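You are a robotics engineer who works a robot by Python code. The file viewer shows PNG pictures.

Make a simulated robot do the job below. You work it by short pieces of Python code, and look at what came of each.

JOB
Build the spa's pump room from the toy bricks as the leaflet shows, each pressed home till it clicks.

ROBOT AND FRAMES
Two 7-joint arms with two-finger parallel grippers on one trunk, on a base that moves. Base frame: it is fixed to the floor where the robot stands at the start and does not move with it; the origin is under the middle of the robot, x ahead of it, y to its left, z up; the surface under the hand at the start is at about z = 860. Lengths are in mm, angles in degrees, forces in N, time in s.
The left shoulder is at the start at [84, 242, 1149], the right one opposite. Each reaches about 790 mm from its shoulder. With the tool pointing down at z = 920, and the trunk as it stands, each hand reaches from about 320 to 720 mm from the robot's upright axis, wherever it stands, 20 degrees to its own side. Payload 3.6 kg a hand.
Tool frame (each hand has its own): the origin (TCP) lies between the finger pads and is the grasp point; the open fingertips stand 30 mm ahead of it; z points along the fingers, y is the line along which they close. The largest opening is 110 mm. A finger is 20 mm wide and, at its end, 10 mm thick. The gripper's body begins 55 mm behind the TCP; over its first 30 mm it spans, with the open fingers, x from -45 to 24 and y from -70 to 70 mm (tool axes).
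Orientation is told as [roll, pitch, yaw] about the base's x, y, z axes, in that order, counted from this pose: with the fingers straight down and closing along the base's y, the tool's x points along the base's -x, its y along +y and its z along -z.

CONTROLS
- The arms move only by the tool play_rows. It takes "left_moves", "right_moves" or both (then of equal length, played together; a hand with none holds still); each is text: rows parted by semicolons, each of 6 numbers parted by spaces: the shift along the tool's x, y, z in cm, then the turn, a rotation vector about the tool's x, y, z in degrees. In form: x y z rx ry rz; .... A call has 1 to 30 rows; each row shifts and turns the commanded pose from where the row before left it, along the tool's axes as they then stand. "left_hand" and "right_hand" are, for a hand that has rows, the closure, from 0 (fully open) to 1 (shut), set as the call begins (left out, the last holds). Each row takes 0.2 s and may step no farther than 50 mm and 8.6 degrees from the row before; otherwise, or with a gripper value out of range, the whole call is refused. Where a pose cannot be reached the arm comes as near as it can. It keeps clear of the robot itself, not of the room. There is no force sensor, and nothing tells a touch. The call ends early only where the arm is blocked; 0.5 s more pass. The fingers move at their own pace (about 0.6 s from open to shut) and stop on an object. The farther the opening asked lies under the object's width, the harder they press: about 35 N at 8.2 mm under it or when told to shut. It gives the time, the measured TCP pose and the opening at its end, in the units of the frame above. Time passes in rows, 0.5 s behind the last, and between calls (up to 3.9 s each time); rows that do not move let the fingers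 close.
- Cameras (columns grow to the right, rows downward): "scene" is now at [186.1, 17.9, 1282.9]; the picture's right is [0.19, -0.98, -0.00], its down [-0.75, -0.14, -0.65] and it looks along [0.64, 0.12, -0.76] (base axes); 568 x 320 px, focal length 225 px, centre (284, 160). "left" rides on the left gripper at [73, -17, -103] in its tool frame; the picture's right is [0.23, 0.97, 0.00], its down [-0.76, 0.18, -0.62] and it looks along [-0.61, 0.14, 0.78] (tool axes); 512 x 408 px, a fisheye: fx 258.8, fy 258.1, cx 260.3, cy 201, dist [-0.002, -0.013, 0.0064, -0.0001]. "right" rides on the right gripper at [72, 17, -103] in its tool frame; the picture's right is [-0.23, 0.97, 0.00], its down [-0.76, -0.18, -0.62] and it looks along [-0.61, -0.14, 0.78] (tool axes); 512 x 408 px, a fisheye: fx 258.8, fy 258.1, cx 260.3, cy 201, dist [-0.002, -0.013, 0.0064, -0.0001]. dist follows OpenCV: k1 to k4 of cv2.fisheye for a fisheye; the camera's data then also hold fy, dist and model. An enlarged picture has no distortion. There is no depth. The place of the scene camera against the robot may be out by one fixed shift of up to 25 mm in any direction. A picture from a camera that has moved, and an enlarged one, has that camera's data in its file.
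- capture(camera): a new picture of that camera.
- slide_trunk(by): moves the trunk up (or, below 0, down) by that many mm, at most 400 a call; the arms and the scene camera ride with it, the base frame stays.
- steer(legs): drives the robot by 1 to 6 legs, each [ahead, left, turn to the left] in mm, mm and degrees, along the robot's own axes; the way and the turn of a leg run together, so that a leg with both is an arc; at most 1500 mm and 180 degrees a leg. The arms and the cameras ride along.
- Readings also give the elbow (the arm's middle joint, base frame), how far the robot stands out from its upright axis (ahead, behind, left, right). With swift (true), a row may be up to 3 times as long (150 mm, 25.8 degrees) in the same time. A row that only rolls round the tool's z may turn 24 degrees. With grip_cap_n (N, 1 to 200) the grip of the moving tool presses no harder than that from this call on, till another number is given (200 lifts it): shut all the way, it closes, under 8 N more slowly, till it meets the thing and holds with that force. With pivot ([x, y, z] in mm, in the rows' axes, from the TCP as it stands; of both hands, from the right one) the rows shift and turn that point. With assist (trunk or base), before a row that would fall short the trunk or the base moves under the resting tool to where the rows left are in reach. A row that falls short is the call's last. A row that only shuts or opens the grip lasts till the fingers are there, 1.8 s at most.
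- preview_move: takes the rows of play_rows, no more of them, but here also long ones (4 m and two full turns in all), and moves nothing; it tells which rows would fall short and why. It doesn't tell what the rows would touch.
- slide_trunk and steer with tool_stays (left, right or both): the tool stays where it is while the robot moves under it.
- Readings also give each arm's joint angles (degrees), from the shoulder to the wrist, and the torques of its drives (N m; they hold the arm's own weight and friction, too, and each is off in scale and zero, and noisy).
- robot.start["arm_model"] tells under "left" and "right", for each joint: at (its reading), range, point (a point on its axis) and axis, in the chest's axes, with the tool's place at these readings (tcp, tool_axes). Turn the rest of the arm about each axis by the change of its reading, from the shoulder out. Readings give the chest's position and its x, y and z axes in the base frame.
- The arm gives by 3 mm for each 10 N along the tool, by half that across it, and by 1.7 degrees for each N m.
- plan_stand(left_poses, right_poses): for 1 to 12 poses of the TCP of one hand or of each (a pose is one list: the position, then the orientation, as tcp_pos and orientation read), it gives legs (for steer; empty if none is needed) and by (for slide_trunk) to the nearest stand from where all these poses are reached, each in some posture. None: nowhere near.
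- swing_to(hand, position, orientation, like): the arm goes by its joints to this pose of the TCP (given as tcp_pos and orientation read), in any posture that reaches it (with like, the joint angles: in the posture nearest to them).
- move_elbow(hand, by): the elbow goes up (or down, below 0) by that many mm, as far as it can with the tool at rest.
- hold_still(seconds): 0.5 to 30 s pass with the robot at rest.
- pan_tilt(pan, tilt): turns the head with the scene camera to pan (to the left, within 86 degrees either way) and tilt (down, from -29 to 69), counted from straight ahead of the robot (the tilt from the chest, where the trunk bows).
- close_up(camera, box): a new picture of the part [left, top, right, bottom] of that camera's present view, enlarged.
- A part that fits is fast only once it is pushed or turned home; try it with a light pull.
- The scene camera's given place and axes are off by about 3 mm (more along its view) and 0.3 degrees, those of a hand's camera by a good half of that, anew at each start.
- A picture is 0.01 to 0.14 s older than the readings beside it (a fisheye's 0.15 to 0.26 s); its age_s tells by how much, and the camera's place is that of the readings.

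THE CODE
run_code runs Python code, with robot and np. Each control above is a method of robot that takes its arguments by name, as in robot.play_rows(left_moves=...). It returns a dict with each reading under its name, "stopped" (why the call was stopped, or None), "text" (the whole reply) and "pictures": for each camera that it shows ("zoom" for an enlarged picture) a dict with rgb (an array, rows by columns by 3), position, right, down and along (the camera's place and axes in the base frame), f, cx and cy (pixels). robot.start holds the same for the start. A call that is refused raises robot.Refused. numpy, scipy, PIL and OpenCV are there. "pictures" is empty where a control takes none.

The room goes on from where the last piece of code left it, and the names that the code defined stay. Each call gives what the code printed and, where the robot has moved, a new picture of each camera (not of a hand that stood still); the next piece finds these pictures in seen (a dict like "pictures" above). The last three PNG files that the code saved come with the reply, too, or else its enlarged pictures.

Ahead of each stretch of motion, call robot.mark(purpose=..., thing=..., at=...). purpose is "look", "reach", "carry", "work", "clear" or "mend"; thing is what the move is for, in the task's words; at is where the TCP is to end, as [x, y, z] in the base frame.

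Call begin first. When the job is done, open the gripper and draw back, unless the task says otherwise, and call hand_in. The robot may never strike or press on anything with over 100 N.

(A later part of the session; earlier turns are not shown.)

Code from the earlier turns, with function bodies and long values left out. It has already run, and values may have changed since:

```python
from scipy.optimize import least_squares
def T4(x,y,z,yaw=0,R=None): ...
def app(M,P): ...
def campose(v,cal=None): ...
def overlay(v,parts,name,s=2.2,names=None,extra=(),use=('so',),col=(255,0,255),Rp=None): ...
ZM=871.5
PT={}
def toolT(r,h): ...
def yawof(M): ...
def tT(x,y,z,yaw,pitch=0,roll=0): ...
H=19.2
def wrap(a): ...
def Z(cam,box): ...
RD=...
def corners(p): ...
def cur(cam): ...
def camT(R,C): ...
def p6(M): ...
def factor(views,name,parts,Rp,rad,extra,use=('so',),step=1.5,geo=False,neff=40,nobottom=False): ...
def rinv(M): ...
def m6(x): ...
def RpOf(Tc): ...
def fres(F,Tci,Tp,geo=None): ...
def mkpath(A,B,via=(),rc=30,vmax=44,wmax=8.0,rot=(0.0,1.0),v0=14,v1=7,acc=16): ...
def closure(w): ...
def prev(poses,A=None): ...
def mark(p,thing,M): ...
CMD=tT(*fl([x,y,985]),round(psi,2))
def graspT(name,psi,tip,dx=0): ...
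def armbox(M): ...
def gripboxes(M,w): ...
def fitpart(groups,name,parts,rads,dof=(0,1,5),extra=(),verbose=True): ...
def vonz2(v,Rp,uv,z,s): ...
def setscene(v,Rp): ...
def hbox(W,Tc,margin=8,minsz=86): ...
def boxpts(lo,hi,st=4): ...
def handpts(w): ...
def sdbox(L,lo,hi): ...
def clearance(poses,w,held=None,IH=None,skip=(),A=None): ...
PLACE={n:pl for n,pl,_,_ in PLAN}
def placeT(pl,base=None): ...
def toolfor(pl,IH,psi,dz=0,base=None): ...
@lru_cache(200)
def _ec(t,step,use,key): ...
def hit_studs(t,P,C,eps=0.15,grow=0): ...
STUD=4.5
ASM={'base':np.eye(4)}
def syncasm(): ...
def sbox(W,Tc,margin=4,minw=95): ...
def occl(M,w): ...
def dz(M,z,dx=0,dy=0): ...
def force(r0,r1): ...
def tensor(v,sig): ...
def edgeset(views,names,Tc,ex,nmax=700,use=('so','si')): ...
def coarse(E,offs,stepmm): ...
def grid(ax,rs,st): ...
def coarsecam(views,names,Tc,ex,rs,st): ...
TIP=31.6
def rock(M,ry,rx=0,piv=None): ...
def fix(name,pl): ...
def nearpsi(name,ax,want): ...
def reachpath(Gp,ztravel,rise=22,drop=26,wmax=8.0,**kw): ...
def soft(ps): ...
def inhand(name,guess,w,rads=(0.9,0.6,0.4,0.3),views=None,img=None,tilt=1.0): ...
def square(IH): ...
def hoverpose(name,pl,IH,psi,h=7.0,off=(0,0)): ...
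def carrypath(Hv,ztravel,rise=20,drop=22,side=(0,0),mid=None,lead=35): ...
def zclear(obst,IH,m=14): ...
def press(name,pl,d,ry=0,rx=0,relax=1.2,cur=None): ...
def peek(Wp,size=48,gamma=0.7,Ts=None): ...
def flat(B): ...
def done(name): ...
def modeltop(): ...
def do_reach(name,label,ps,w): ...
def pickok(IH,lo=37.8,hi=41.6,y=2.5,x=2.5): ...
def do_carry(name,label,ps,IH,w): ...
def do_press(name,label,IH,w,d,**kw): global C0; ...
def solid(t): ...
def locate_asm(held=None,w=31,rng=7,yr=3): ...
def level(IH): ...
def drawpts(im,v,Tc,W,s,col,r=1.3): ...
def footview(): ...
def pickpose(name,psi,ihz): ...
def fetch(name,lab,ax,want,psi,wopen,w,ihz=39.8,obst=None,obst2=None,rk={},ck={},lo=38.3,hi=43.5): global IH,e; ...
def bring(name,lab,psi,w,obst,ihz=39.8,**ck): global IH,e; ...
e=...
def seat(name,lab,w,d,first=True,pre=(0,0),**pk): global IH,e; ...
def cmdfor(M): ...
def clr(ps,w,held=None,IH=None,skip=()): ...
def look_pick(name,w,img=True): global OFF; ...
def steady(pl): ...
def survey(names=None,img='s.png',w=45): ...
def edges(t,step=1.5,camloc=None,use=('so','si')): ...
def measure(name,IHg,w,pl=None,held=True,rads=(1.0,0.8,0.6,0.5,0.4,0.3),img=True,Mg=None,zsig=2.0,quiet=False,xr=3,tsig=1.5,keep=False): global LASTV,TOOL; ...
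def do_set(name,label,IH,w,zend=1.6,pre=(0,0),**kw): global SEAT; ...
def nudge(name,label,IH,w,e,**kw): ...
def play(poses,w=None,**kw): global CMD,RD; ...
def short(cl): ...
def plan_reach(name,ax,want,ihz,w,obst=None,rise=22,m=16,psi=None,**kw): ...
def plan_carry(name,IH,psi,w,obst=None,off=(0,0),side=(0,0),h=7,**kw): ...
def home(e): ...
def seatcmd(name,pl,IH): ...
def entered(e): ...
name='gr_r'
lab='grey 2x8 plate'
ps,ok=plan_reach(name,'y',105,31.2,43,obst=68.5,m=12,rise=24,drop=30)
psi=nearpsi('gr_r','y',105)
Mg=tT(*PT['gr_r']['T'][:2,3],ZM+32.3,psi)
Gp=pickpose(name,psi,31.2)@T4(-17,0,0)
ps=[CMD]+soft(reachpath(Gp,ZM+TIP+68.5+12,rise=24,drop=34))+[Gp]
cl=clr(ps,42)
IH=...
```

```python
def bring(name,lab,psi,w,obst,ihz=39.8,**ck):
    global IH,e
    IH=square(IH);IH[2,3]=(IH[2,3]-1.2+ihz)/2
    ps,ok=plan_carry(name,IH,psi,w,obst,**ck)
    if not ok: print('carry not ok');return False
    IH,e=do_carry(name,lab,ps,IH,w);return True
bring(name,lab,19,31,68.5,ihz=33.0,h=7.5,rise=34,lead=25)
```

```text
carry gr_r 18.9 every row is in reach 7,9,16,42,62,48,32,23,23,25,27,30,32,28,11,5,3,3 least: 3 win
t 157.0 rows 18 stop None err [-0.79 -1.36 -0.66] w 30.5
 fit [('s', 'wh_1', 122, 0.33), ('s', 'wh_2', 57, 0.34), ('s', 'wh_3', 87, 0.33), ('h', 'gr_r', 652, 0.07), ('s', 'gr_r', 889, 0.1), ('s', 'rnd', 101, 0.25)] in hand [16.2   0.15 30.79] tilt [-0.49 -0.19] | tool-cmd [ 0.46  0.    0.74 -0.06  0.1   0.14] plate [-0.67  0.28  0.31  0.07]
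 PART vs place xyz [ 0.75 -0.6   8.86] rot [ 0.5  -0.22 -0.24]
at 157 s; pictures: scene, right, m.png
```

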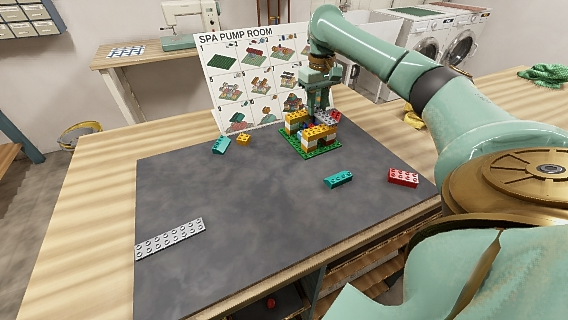

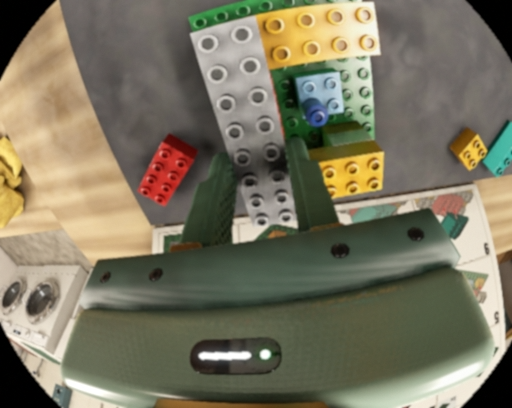

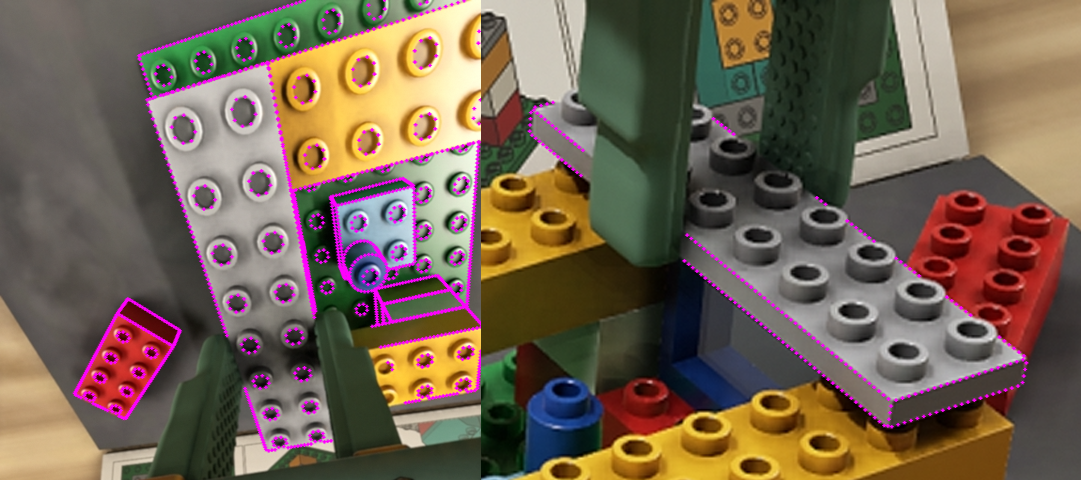

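```python
def ends(e,hx=48): return np.round([e[2]+np.radians(e[4])*hx,e[2]-np.radians(e[4])*hx],2)
seat(name,lab,31,15);print('near, far end',ends(e))
```

```text
t 158.0 rows 4 stop None err [-0.91  0.32 -2.59] w 30.5
 fit [('h', 'red_fl', 121, 0.3), ('h', 'wh_1', 204, 0.32), ('s', 'wh_1', 123, 0.34), ('s', 'wh_2', 57, 0.36), ('s', 'wh_3', 87, 0.31), ('h', 'gr_r', 662, 0.08), ('s', 'gr_r', 889, 0.07)] in hand [16.13  0.16 30.82] tilt [-0.33 -0.26] | tool-cmd [-0.06  0.06 -1.23 -0.09  0.32 -0.1 ] plate [ 0.52 -0.16  0.15  0.15]
 PART vs place xyz [-0.08  0.13  3.69] rot [-0.15  0.04  0.09]
t 159.7 rows 7 stop None err [ 0.1   0.15 -2.15] w 30.5
 fit [('s', 'wh_1', 126, 0.32), ('s', 'wh_2', 65, 0.27), ('s', 'wh_3', 87, 0.33), ('h', 'gr_r', 692, 0.06), ('s', 'gr_r', 869, 0.16)] in hand [16.23  0.07 29.7 ] tilt [-0.25  1.98] | tool-cmd [ 0.43  0.09 -1.4   0.06 -0.6  -0.02] plate [-0.16  0.13  0.22 -0.02]
 PART vs place xyz [-0.06 -0.13  1.68] rot [-0.36  1.32  0.13]
 highest corner 3.25
NOT HOME
near, far end [2.79 0.58]
at 160 s; pictures: scene, right, m.png
```

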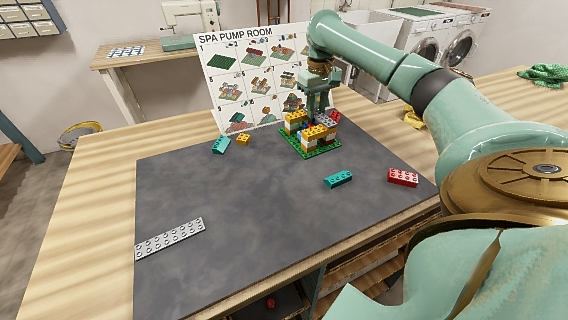

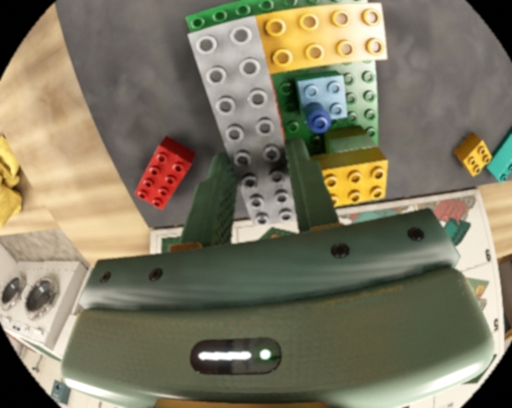

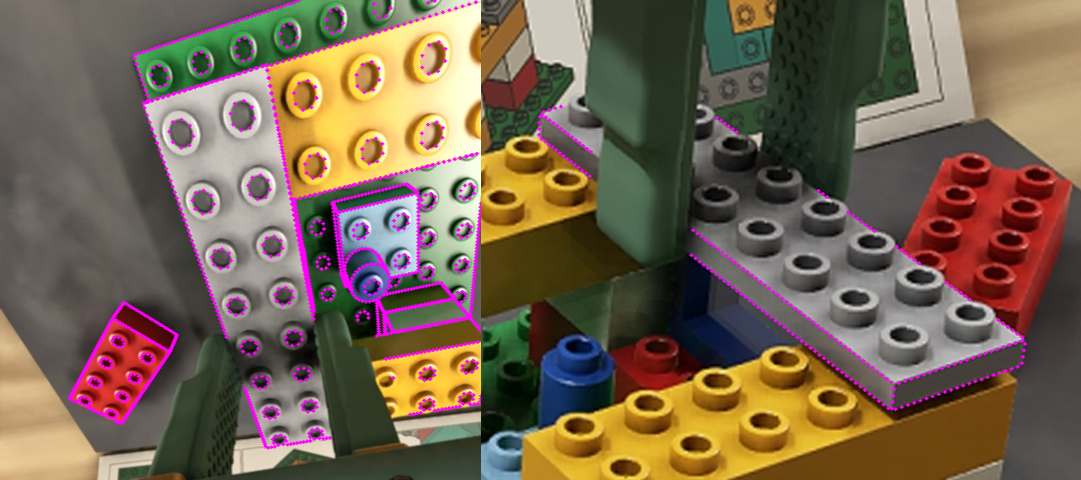

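```python
def overpose(x,y,ztop,psi=None):
    B=flat(PT['base']['T']);p=app(B,[x,y,6.4+ztop+TIP])[0];return cmdfor(tT(*p,yawof(B) if psi is None else psi))
def toppress(name,lab,spots,ztop,w=5,lift=5):
    ps=[];A=CMD
    for (x,y,d,proud) in spots:
        C=overpose(x,y,ztop);up_=dz(C,proud+4.5)
        seg=mkpath(A,up_,vmax=30,v0=14,v1=8) if np.linalg.norm(A[:3,3]-up_[:3,3])>1 else []
        ps+=seg+[dz(C,z) for z in(proud-1,-d*0.45,-d*0.8,-d,-d,-d*0.4,lift)];A=ps[-1]
    ps+=[A];print(prev(ps));mark('work',lab,C);play(ps,w=w)
def remeasure(name,w,z=0.3,ry=0):
    L=rinv(PT['base']['T'])@PT[name]['T'];pl=PLACE[name];k=round(wrap(yawof(L)-pl[3])/90);M0=toolT(RD,'right')
    T=placeT(pl,flat(PT['base']['T']));T=dz(T,z)@T4(0,0,0,90*k)
    return measure(name,rinv(M0)@T,w,pl,held=False)
ZT=3*H+6.4+STUD
C=overpose(16,-32,ZT);mark('clear',lab,dz(C,6));play([CMD,dz(CMD,9),dz(CMD,C[2,3]+6.5-CMD[2,3])],w=40)
toppress(name,lab,[(-32,-32,15.5,2.4)],ZT)
_,e=remeasure(name,5);print('near, far end',ends(e))
```

```text
t 160.9 rows 3 stop None err [ 1.46 -0.87 -2.09] w 40.0
every row is in reach
t 163.4 rows 11 stop None err [-0.45  0.08  0.1 ] w 5.3
 fit [('s', 'wh_1', 124, 0.31), ('s', 'wh_2', 65, 0.32), ('h', 'wh_3', 66, 0.33), ('s', 'wh_3', 87, 0.31), ('h', 'gr_r', 139, 0.07), ('s', 'gr_r', 641, 0.16)] in hand [-33.08   0.83  49.91] tilt [ 0.82 -0.29] | tool-cmd [ 0.5  -0.14  4.09 -0.04  0.06  0.02] plate [-0.05  0.02  0.26 -0.02]
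 PART vs place xyz [ 1.57 -0.05 -5.42] rot [-0.74 -0.35  0.15]
near, far end [-5.71 -5.12]
at 163 s; pictures: scene, right, m.png
```

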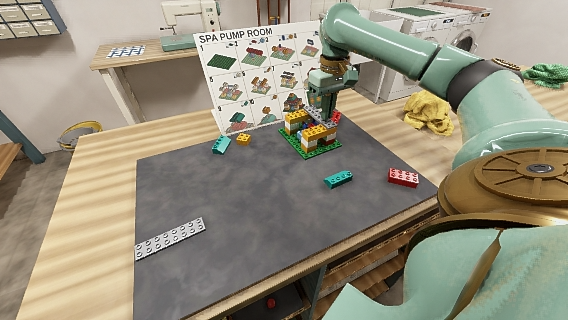

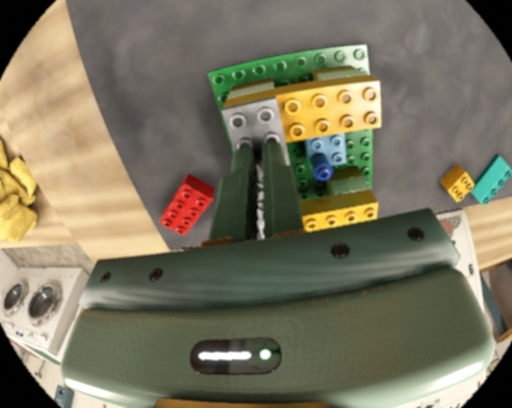

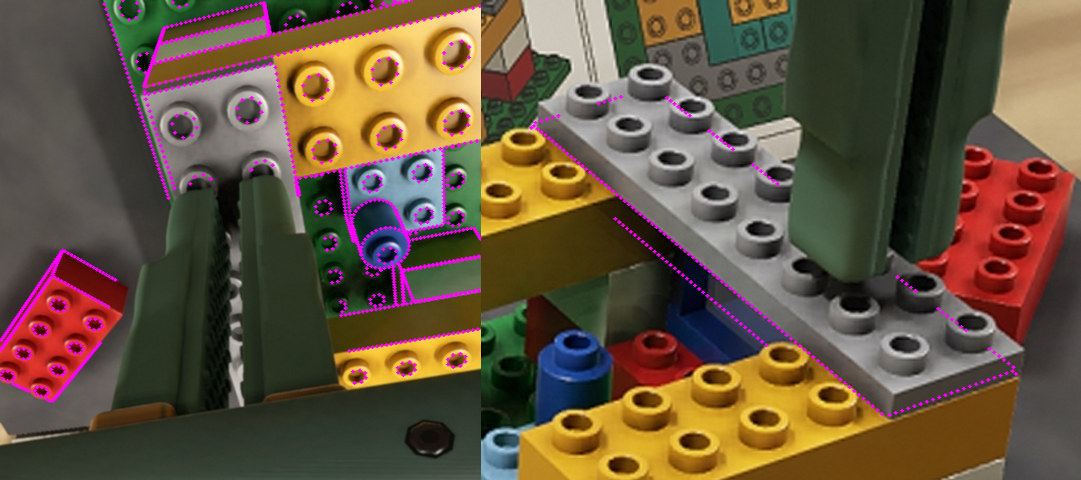

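```python
def seatcheck(name,w,img=True,z0=0.3):
    pl=PLACE[name];L=rinv(PT['base']['T'])@PT[name]['T'];k=round(wrap(yawof(L)-pl[3])/90)
    PT['base']['T']=flat(PT['base']['T']);syncasm();S=placeT(pl);K=T4(0,0,0,90*k);S0=S.copy();S0[:3,:3]=PT['base']['T'][:3,:3];K=rinv(S0)@S@K
    M0=toolT(RD,'right');ex=occl(M0,w+2)+[(M0,[50,-15,-140],[110,50,-80])];s0=cur('scene');Ts=camT(*campose(s0));PT[name]['T']=S0@T4(0,0,z0)@K
    Wa=np.concatenate([corners(PT[n]) for n in ASM]+[corners(PT[name])]);Vs=[Z('scene',sbox(Wa,Ts)),Z('scene',sbox(corners(PT[name]),Ts,minw=66))];asm=[n for n in ASM if n!=name]
    Ts=coarsecam(Vs[:1],asm,Ts,ex,(7,7,0),(0.5,0.5,2));x=np.array([z0,0,0.])
    for rad in(1.3,1.0,0.8,0.6,0.5):
        Fs=[F for n in asm+[name] for F in [factor(Vs,n,PT,RpOf(Ts),rad,ex,step=1,nobottom=True)] if F and F['n']>12];T0=Ts
        def pose(x): return S0@m6([0,0,x[0],x[1],x[2],0])@K
        def f(y):
            ti=rinv(T0@m6(y[:6]));return np.r_[np.concatenate([fres(F,ti,pose(y[6:]) if F['name']==name else PT[F['name']]['T']) for F in Fs]),y[:6]/[5,5,2,.1,.1,.1],y[7:]/1.0]
        s=least_squares(f,np.r_[np.zeros(6),x],max_nfev=4);Ts=T0@m6(s.x[:6]);x=s.x[6:];PT[name]['T']=pose(x)
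    e=np.array([0,0,x[0],x[1],x[2],0]);print(' SEAT z %.2f rx %.2f ry %.2f'%tuple(x),[(F['n'],round(float(F['med']),2)) for F in Fs if F['name']==name])
    if img: overlay(Vs[1],PT,'m.png',2.0,names=[name],Rp=RpOf(Ts),extra=ex,use=())
    return e
e=seatcheck(name,5);print('near, far end',ends(e))
```

```text
SEAT z 0.15 rx 0.18 ry -0.30 [(1102, 0.09)]
near, far end [-0.1  0.4]
at 163 s; pictures: m.png
```

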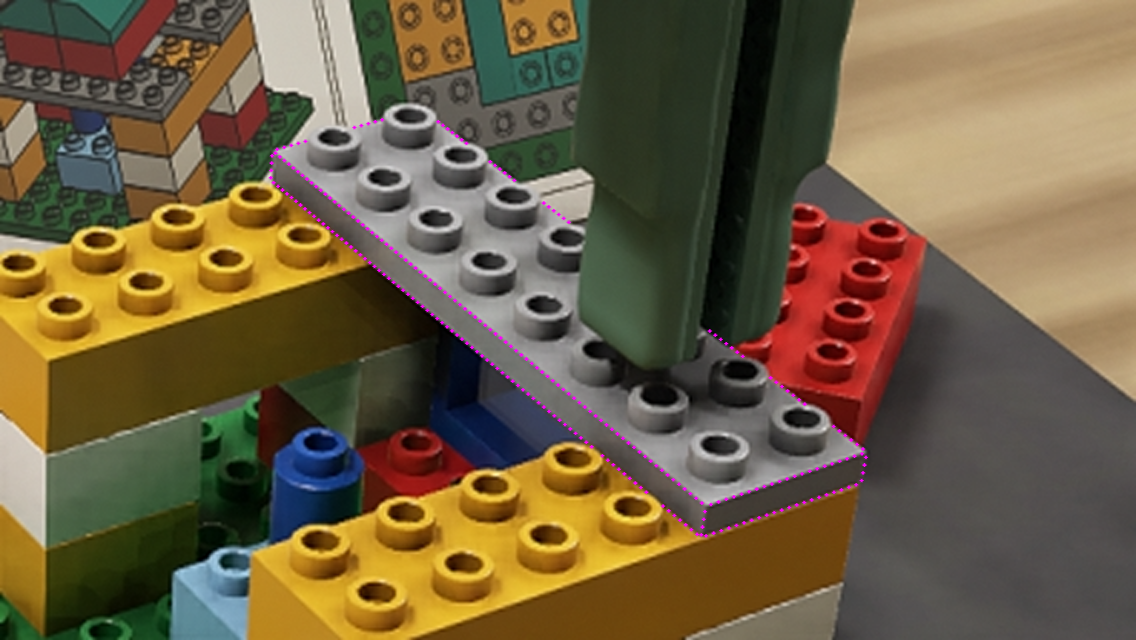

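```python
toppress(name,lab,[(32,-32,16,0.4)],ZT)
e=seatcheck(name,5);print('near, far end',ends(e))
```

```text
every row is in reach
t 165.9 rows 12 stop None err [ 0.39 -0.2   0.1 ] w 5.3
 SEAT z -0.13 rx 0.15 ry 0.09 [(1114, 0.07)]
near, far end [-0.06 -0.2 ]
at 166 s; pictures: scene, right, m.png
```

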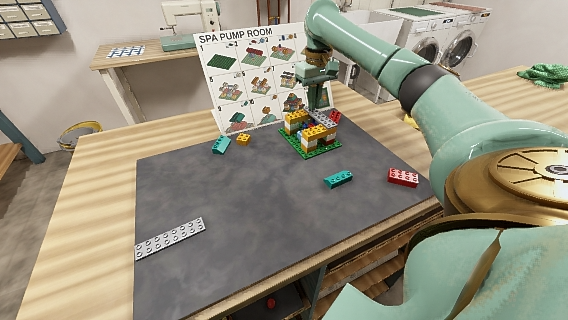

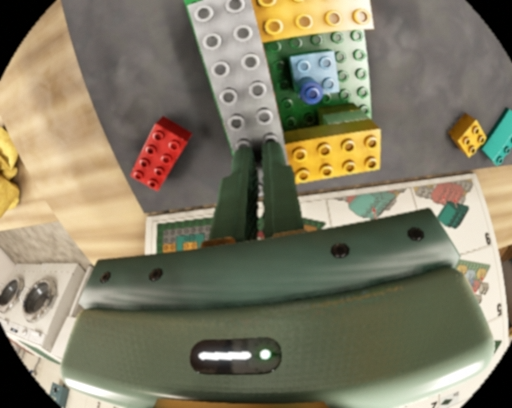

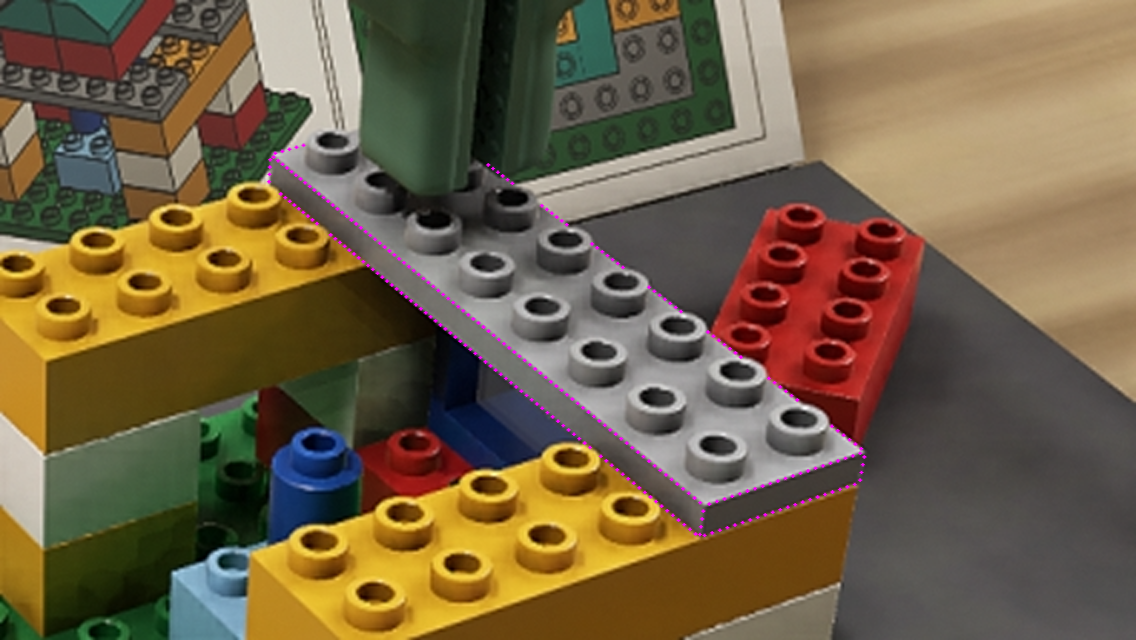

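```python
done('gr_r');name='gr_l'
Gp=pickpose(name,nearpsi(name,'y',110),31.8)
ps=soft(reachpath(Gp,ZM+TIP+75+12,rise=6,drop=24))+[Gp];cl=clr(ps,46);txt=prev(ps);print(txt,short(cl),len(ps))
if txt.startswith('every') and min(int(c.split()[0]) for c in cl[1:])>=3:
    IH=do_reach(name,lab,ps,46)
    if pickok(IH,30.5,35.2): bring(name,lab,19,31,75,ihz=32.6,h=7.5,rise=15)
```

```text
every row is in reach 14,22,26,36,42,69,103,118,104,85,79,76,50,22,8,7,7,7 least: 7 gr_l 18
t 169.6 rows 18 stop None err [ 0.63 -0.2  -3.  ] w 45.4
Traceback (most recent call last):
  File "code59", line 13, in do_reach
    mark('reach',label,ps[-1]);play(ps,w=w);IH=look_pick(name,w);return IH
                                               ~~~~~~~~~^^^^^^^^
  File "code76", line 9, in look_pick
    OFF=CMD[:3,:3].T@OW;return _look(name,w,img)
                               ~~~~~^^^^^^^^^^^^
  File "code64", line 7, in look_pick
    E=edgeset([v],[name],Th,ex,400,use=('si',))+edgeset(vw,near,Th,ex,400,use=('si',));o_,sc=coarse(E,grid(M0[:3,:3].T,(4,4,4),(0.5,0.5,1)),0.5);Th=T4(*(-o_))@Th
                                                ~~~~~~~^^^^^^^^^^^^^^^^^^^^^^^^^^^^^^^
  File "code46", line 18, in edgeset
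    W=np.concatenate(WW);Tn=np.concatenate(TT)
ValueError: need at least one array to concatenate
at 170 s; pictures: scene, right, 815_zoom.png, 816_zoom.png, 817_zoom.png
```

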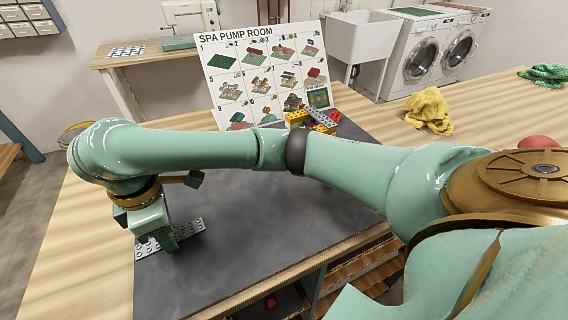

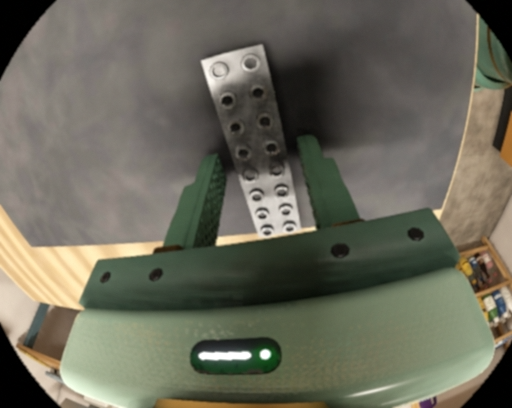

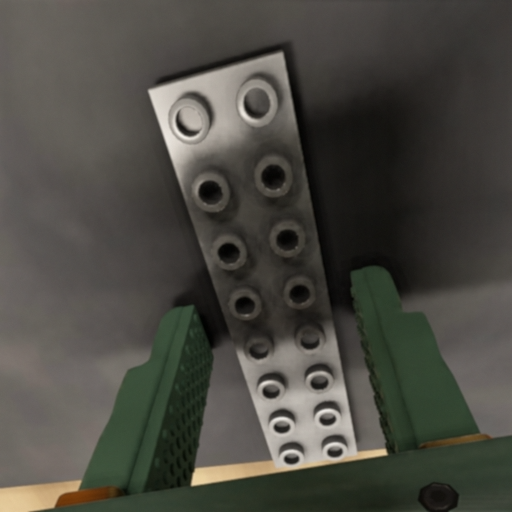

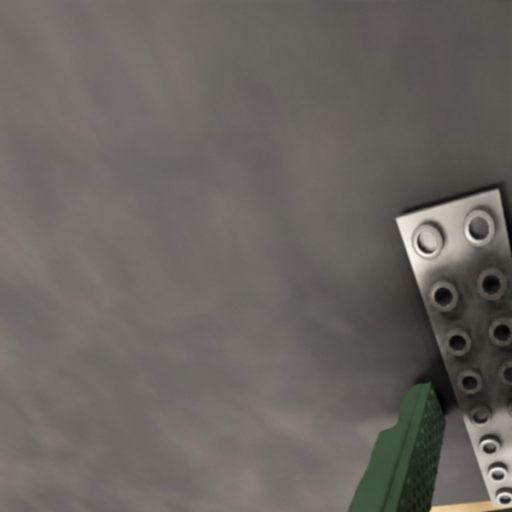

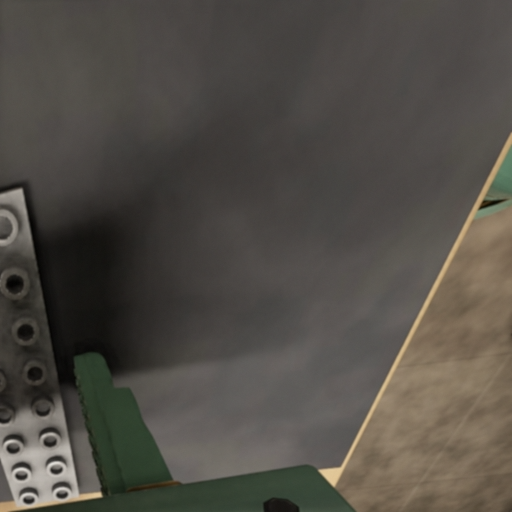

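```python
import inspect
_edgeset0=edgeset
def edgeset(views,names,Tc,ex,nmax=700,use=('so','si')):
    if not len(names): return []
    return _edgeset0(views,names,Tc,ex,nmax,use)
IH=look_pick('gr_l',46)
print(IH, pickok(IH,30.5,35.2))
```

```text
 in tool gr_l [ 0.93  0.35 35.65] tilt [0.01 0.16] yaw -0.03 tool-cmd [-1.22  0.66 -1.75] score 0.85 [('gr_l', 749, 0.06)]
[[ 1.   -0.   -0.    0.93]
 [-0.   -1.    0.    0.35]
 [-0.   -0.   -1.   35.65]
 [ 0.    0.    0.    1.  ]] False
at 170 s; pictures: p.png
```

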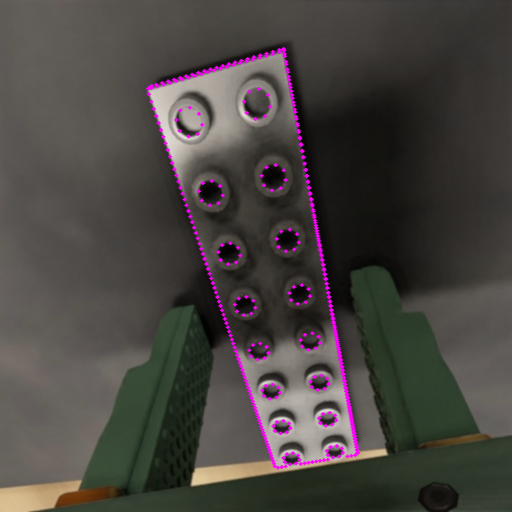

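```python
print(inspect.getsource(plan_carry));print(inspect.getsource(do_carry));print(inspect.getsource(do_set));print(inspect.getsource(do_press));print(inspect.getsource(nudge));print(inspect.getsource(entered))
G=CMD@T4(0.8,0.3,2.7)
mark('reach',lab,G);play([G],w=39)
IH=look_pick('gr_l',40);print(pickok(IH,30.5,35.2))
```

```text
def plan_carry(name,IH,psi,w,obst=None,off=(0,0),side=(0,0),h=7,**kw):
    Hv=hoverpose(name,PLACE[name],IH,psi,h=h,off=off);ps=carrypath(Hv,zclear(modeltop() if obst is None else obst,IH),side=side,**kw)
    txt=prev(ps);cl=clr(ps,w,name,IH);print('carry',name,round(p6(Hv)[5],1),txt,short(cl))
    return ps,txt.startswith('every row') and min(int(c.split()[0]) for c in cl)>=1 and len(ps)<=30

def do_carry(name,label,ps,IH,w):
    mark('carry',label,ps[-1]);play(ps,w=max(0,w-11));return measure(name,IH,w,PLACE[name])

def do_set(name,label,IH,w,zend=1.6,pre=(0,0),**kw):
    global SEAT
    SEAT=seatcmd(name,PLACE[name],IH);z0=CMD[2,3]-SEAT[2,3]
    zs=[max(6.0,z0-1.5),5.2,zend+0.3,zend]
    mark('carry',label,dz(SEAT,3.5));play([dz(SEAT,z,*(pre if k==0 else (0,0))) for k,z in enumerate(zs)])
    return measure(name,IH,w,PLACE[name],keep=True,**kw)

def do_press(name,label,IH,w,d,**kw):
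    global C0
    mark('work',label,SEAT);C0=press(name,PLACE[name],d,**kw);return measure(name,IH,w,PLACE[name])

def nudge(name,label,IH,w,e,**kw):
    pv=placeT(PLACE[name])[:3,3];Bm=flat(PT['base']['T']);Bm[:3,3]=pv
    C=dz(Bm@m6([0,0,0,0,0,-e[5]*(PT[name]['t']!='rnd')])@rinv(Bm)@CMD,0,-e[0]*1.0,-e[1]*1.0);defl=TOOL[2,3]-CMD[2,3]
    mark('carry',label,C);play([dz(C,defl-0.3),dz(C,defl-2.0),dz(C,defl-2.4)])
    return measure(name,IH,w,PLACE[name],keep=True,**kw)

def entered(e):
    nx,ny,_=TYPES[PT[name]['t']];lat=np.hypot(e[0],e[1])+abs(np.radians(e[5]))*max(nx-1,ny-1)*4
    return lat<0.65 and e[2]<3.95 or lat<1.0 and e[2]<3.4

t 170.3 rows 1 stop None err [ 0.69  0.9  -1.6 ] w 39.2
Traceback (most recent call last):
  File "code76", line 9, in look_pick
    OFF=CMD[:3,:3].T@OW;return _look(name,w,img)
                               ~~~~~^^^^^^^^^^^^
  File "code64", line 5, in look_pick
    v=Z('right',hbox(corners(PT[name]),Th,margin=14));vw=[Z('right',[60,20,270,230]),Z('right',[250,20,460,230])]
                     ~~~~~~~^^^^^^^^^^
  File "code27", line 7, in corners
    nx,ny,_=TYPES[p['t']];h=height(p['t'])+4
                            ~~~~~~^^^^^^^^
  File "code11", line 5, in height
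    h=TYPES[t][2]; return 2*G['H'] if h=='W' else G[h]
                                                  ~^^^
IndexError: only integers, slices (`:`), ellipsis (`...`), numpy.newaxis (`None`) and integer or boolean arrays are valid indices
at 170 s; pictures: scene, right
```

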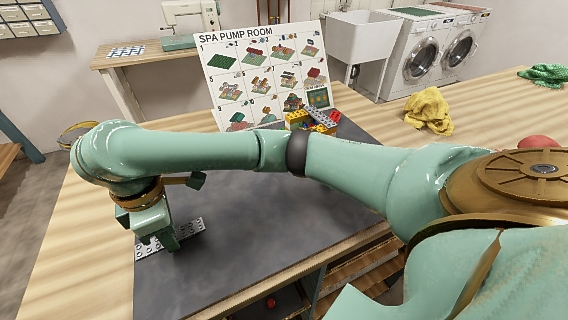

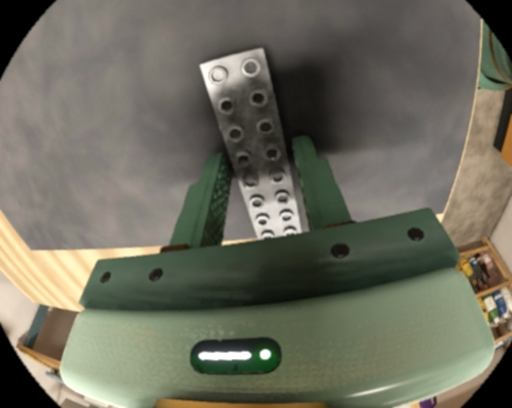

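```python
import linecache,re
G=dict(gap=0.2,H=19.2,PH=6.4,sr=4.63,si=2.95,sh=4.35,lip=6.4,ih=4.35)
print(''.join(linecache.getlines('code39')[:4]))
IH=look_pick('gr_l',40);print(pickok(IH,30.5,35.2))
```

```text
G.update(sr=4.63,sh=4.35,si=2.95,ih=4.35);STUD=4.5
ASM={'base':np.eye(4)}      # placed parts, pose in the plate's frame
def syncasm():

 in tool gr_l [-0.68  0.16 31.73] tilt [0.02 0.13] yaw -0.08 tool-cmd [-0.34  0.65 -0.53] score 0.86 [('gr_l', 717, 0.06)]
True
at 170 s; pictures: p.png
```

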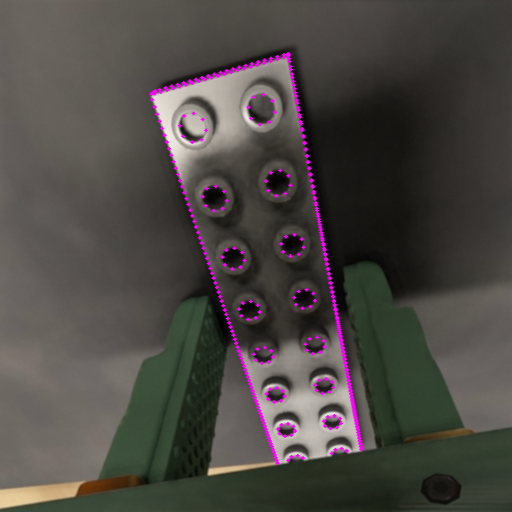

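```python
ok=bring(name,lab,19,31,75,ihz=32.8,h=7.5,rise=15);print(ok)
```

```text
carry gr_l 19.1 every row is in reach 999,999,999,999,356,169,150,123,103,98,90,72,45,36,28,11,5,3,3 least: 3 y6_l
t 174.5 rows 19 stop None err [-0.01  0.84 -0.53] w 30.7
 fit [('h', 'red_n1', 214, 0.29), ('s', 'wh_1', 140, 0.29), ('s', 'wh_2', 70, 0.27), ('s', 'wh_3', 87, 0.36), ('h', 'gr_l', 585, 0.08), ('s', 'gr_l', 820, 0.08)] in hand [-0.75 -0.09 31.48] tilt [0.07 0.13] | tool-cmd [ 1.98  2.46 -0.38 -0.17 -0.06  0.01] plate [-0.07 -0.05  0.07 -0.01]
 PART vs place xyz [-0.97  2.05  9.32] rot [-0.   -0.13  0.07]
True
at 175 s; pictures: scene, right, m.png
```

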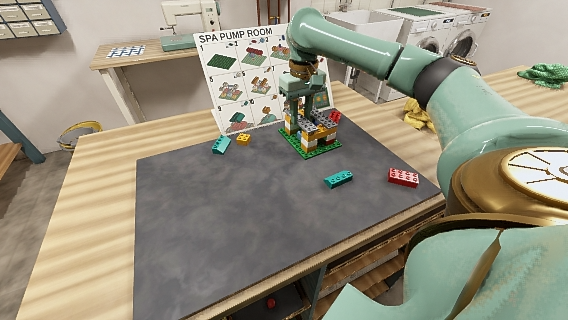

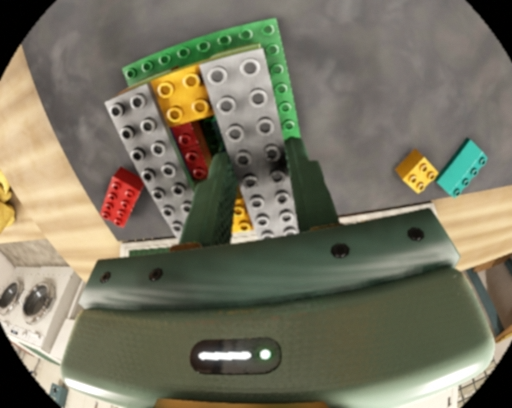

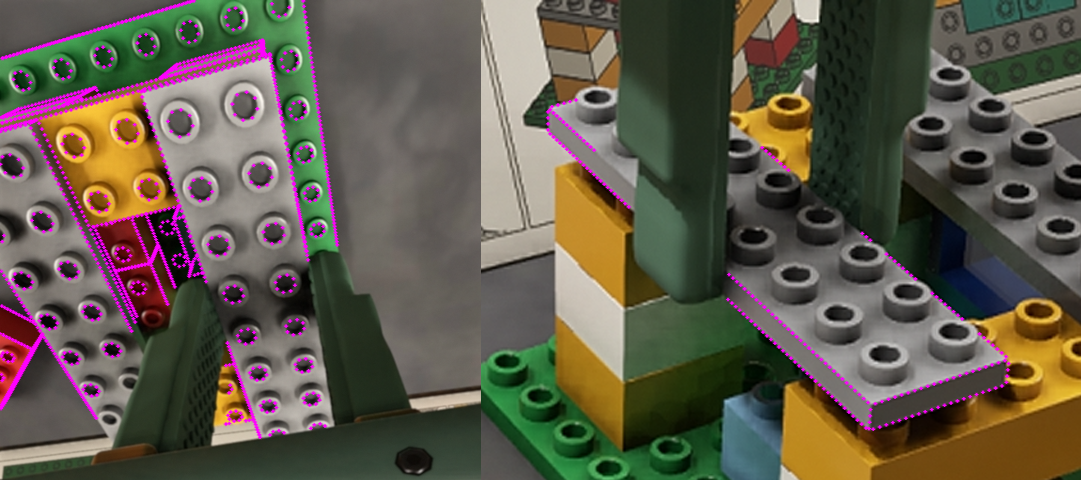

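```python
seat(name,lab,31,19);print(e,ends(e))
```

```text
t 175.5 rows 4 stop None err [ 0.41 -0.02 -2.64] w 30.7
 fit [('h', 'red_n1', 202, 0.36), ('s', 'wh_1', 136, 0.25), ('s', 'wh_2', 76, 0.27), ('s', 'wh_3', 97, 0.3), ('h', 'gr_l', 594, 0.08), ('s', 'gr_l', 799, 0.1), ('h', 'rnd', 30, 0.26)] in hand [-0.84 -0.08 31.51] tilt [ 0.18 -0.28] | tool-cmd [ 1.44  2.14 -2.37 -0.31 -0.12 -0.39] plate [0.09 0.26 0.04 0.14]
 PART vs place xyz [-0.14  0.84  3.97] rot [-0.15 -0.64  0.33]
t 176.2 rows 3 stop None err [ 0.26  1.03 -2.68] w 30.7
 fit [('h', 'red_n1', 200, 0.38), ('s', 'wh_1', 136, 0.27), ('s', 'wh_2', 78, 0.27), ('s', 'wh_3', 97, 0.35), ('h', 'gr_l', 606, 0.09), ('s', 'gr_l', 828, 0.1), ('h', 'rnd', 27, 0.32)] in hand [-0.76 -0.07 31.5 ] tilt [0.4  0.31] | tool-cmd [ 1.16  2.26 -1.53 -0.44 -0.07 -0.27] plate [ 0.12  0.22  0.22 -0.23]
 PART vs place xyz [ 0.   -0.04  2.94] rot [-0.21  0.05 -0.05]
t 178.3 rows 8 stop None err [-1.6   0.62 -0.1 ] w 30.7
 fit [('h', 'red_n1', 194, 0.3), ('s', 'wh_3', 116, 0.35), ('h', 'gr_l', 599, 0.09), ('s', 'gr_l', 825, 0.09), ('h', 'y6_l', 105, 0.31), ('h', 'rnd', 18, 0.38)] in hand [-0.67 -0.03 28.46] tilt [0.5 0.8] | tool-cmd [-0.84 -0.12  1.92 -0.31  0.15 -0.08] plate [ 1.16 -2.59  1.16 -0.11]
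 PART vs place xyz [-0.01 -0.09 -0.22] rot [-0.27  0.25 -0.09]
 highest corner 0.13
HOME
[-0.01 -0.09 -0.22 -0.27  0.25 -0.09] [-0.01 -0.43]
at 178 s; pictures: scene, right, m.png
```

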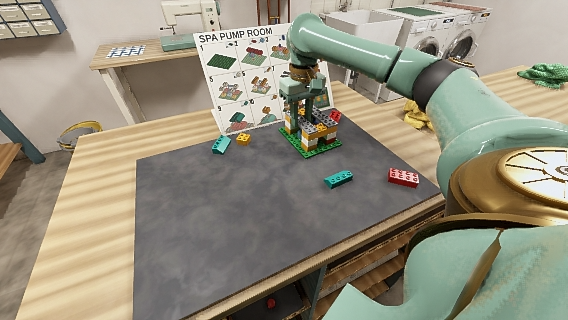

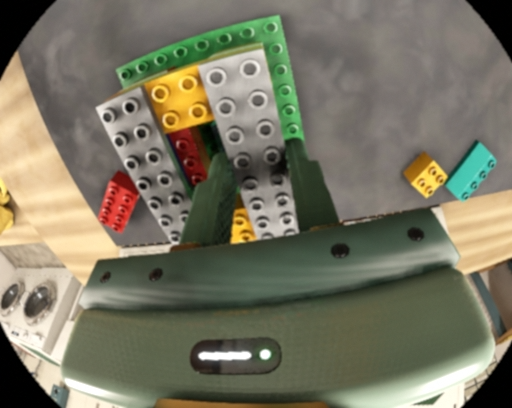

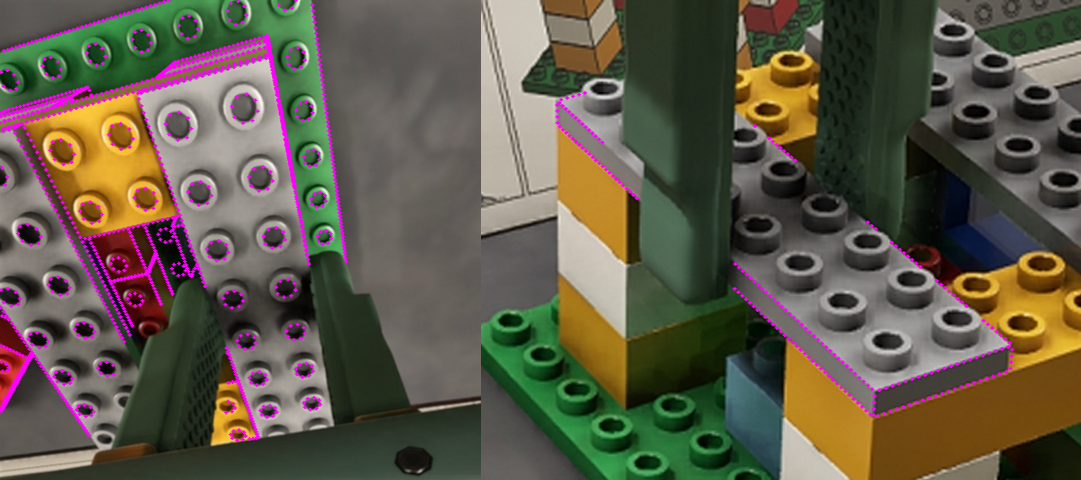

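```python
print(PT['base']['T'][:3,3],yawof(PT['base']['T']),ZM)
IH2,e2=measure(name,IH,31,PLACE[name],img=False);print(ends(e2))
print(PT['base']['T'][:3,3],yawof(PT['base']['T']))
Tk=PT[name]['T'].copy()
e3=seatcheck(name,31);print(ends(e3))
Vs,Ts=survey(['y6_l','y6_m','gr_r','gr_l'],w=33)
```

```text
[699.06  -8.32 870.47] 18.880135998546752 869.3031640173415
 fit [('h', 'red_n1', 193, 0.3), ('s', 'wh_1', 128, 0.27), ('s', 'wh_3', 104, 0.37), ('h', 'gr_l', 596, 0.09), ('s', 'gr_l', 820, 0.09), ('h', 'y6_l', 109, 0.31), ('h', 'rnd', 18, 0.39)] in hand [-0.67 -0.01 28.42] tilt [0.5  0.78] | tool-cmd [-0.85 -0.03  1.91 -0.31  0.15 -0.09] plate [0.   0.08 1.17 0.01]
 PART vs place xyz [-0.   -0.07 -0.18] rot [-0.26  0.23 -0.09]
[ 0.02 -0.37]
[699.04  -8.24 870.47] 18.88513495477113
 SEAT z -0.12 rx -0.16 ry 0.10 [(842, 0.09)]
[-0.03 -0.2 ]
y6_l top 0.44(167) foot 0.32(105) | y6_m top 0.69(477) foot 0.69(251) | gr_r top 0.71(702) foot 0.30(319) | gr_l top 0.53(658) foot 0.25(324) |
at 178 s; pictures: m.png, s.png
```

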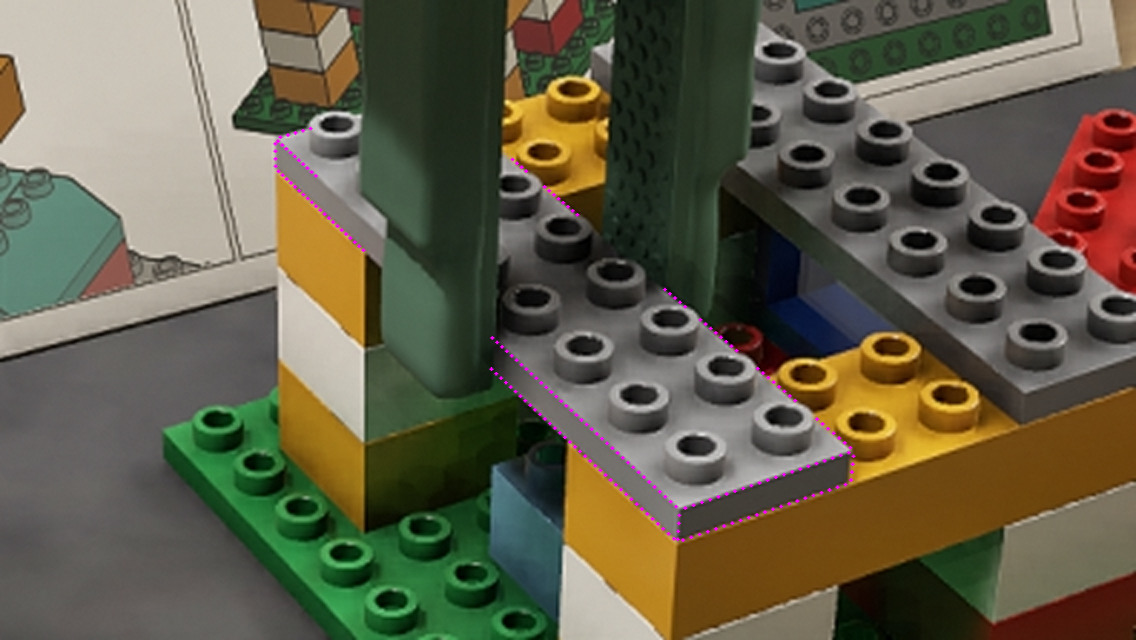

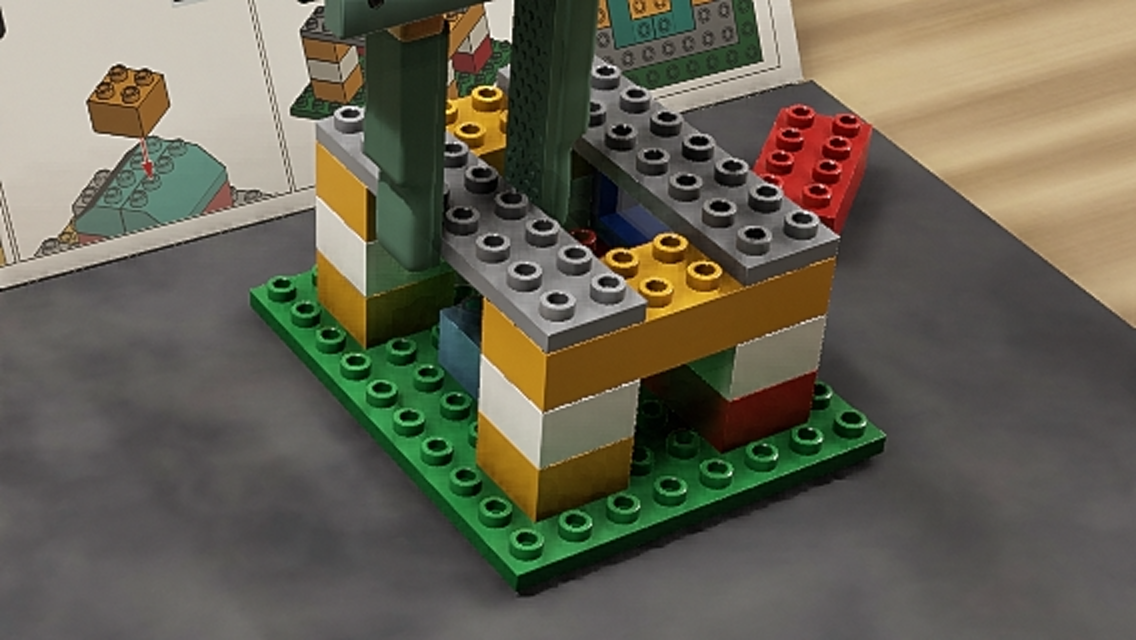

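```python
mark('carry',lab,dz(CMD,-2.4));play([dz(CMD,-2.4)])
IH,e=measure(name,IH,31,PLACE[name]);print(ends(e),PT['base']['T'][:3,3],yawof(PT['base']['T']))
for n in ['red_fr','red_n2','teal_r','teal_l','yel_f']: print(n,PT[n]['t'],PT[n]['T'][:3,3],yawof(PT[n]['T']),PLACE[n])
```

```text
t 178.8 rows 1 stop None err [-0.08  0.49 -0.8 ] w 30.7
 fit [('h', 'red_n1', 189, 0.3), ('s', 'wh_1', 128, 0.27), ('s', 'wh_2', 86, 0.27), ('s', 'wh_3', 109, 0.37), ('h', 'gr_l', 602, 0.09), ('s', 'gr_l', 827, 0.09), ('h', 'y6_l', 105, 0.29), ('h', 'rnd', 18, 0.34)] in hand [-0.68 -0.01 28.4 ] tilt [0.49 0.75] | tool-cmd [ 0.11  0.1   0.12 -0.26  0.05 -0.12] plate [-0.78  0.05  0.58  0.03]
 PART vs place xyz [-0.02 -0.07 -0.15] rot [-0.25  0.19 -0.08]
[ 0.   -0.31] [698.28  -8.44 869.89] 18.912482307509407
red_fr b24 [ 778.66 -114.85  869.3 ] -31.026678547449926 (16, 0, 63.99999999999999, 90)
red_n2 b24 [ 487.54 -190.3   869.3 ] -119.19367062848897 (-32, -32, 0, 0)
teal_r slope [514.21 -34.57 869.3 ] 108.63829516771106 (16, 0, 83.2, 90)
teal_l slope [698.14 252.75 869.3 ] -19.661881442547962 (-16, 0, 83.2, -90)
yel_f b22 [712.08 189.22 869.3 ] -115.98621859870458 (0, 0, 102.4, 0)
at 179 s; pictures: scene, m.png
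```

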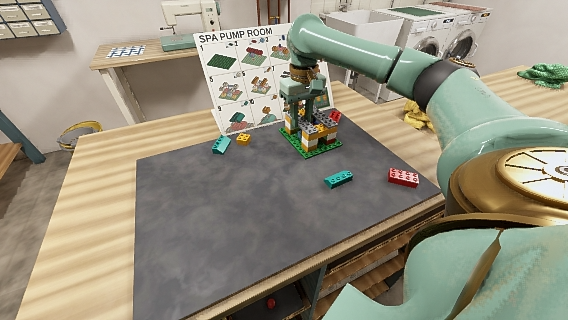

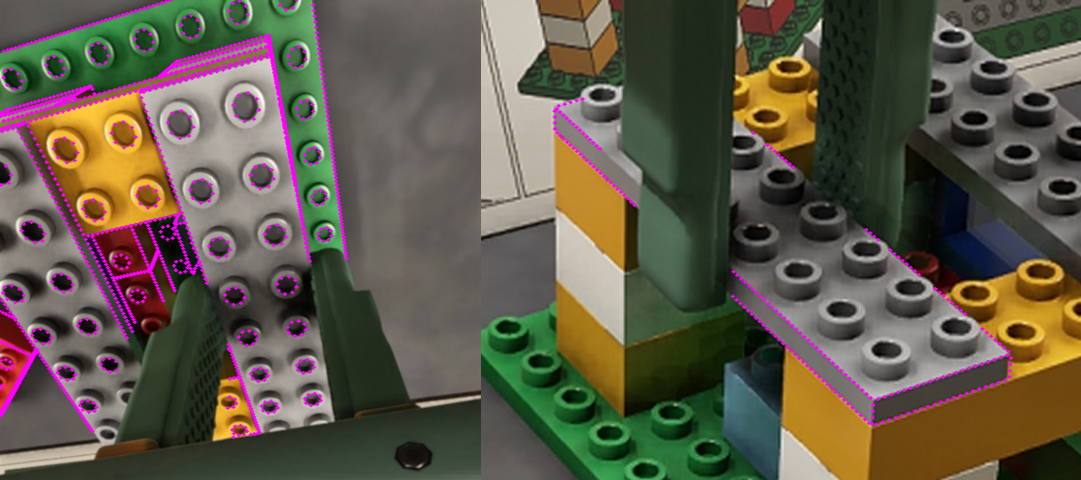

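```python
done('gr_l')
PLACE['red_n2']=(-16,0,3*H+6.4,90)
print(modeltop())
ps,ok=plan_reach('red_fr','x',59,39.2,80,rise=22);print(ok,len(ps))
for p in ps: print(np.round(p6(p),1))
print(clr(ps,42))
```

```text
74.89999999999999
reach red_fr 59.0 every row is in reach -2,-2,11,19,18,16,14,17,8,8,8,8 least: -2 gr_r
False 12
[688.   21.7 962.2  -0.1  -0.1  18.7]
[688.2  21.3 981.9  -0.1  -0.1  18.7]
[705.   -3.6 995.3  -0.1  -0.1  23.4]
[726.  -34.9 994.4  -0.1  -0.   31.3]
[744.2 -62.  993.5  -0.1  -0.   39.2]
[762.4 -89.1 991.   -0.   -0.   47.1]
[ 776.9 -110.6  966.7   -0.    -0.    54.7]
[ 779.9 -115.   937.5   -0.    -0.    58.9]
[ 779.9 -115.2  918.6    0.    -0.    59. ]
[ 779.9 -115.2  912.2    0.    -0.    59. ]
[ 779.9 -115.2  910.6    0.    -0.    59. ]
[ 779.9 -115.2  910.6    0.     0.    59. ]
['4 gr_l', '5 gr_l', '11 gr_l', '20 gr_l', '18 gr_r', '17 gr_r', '28 gr_r', '13 red_fr', '-5 red_fr', '-8 red_fr', '-9 red_fr', '-9 red_fr']
at 179 s; pictures: scene
```

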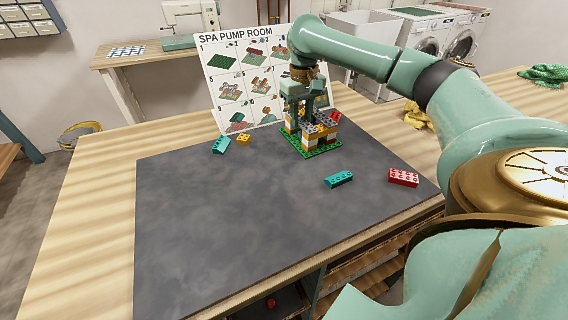

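```python
mark('clear',lab,ps[1]);play([ps[0],dz(ps[1],2)],w=42)
name='red_fr';lab='red 2x4 brick'
print(clr(ps[2:],80))
IH=do_reach(name,lab,ps[2:],80);print(pickok(IH,38.3,43.5))
```

```text
t 180.0 rows 2 stop None err [-0.97  0.8  -1.13] w 41.7
['13 gr_r', '19 gr_l', '18 gr_r', '16 gr_r', '14 gr_r', '17 red_fr', '8 red_fr', '8 red_fr', '8 red_fr', '8 red_fr']
t 182.0 rows 10 stop None err [-1.32 -1.51 -0.4 ] w 79.5
 in tool red_fr [ 0.13  1.57 42.3 ] tilt [ 0.11 -0.02] yaw 0.47 tool-cmd [ 0.24 -1.04 -0.99] score 0.78 [('base', 436, 0.15), ('red_fl', 154, 0.19), ('red_n1', 41, 0.48), ('wh_2', 73, 0.25), ('y6_m', 59, 0.07), ('win', 105, 0.31), ('gr_r', 125, 0.17), ('red_fr', 441, 0.07)]
True
at 182 s; pictures: scene, right, p.png
```

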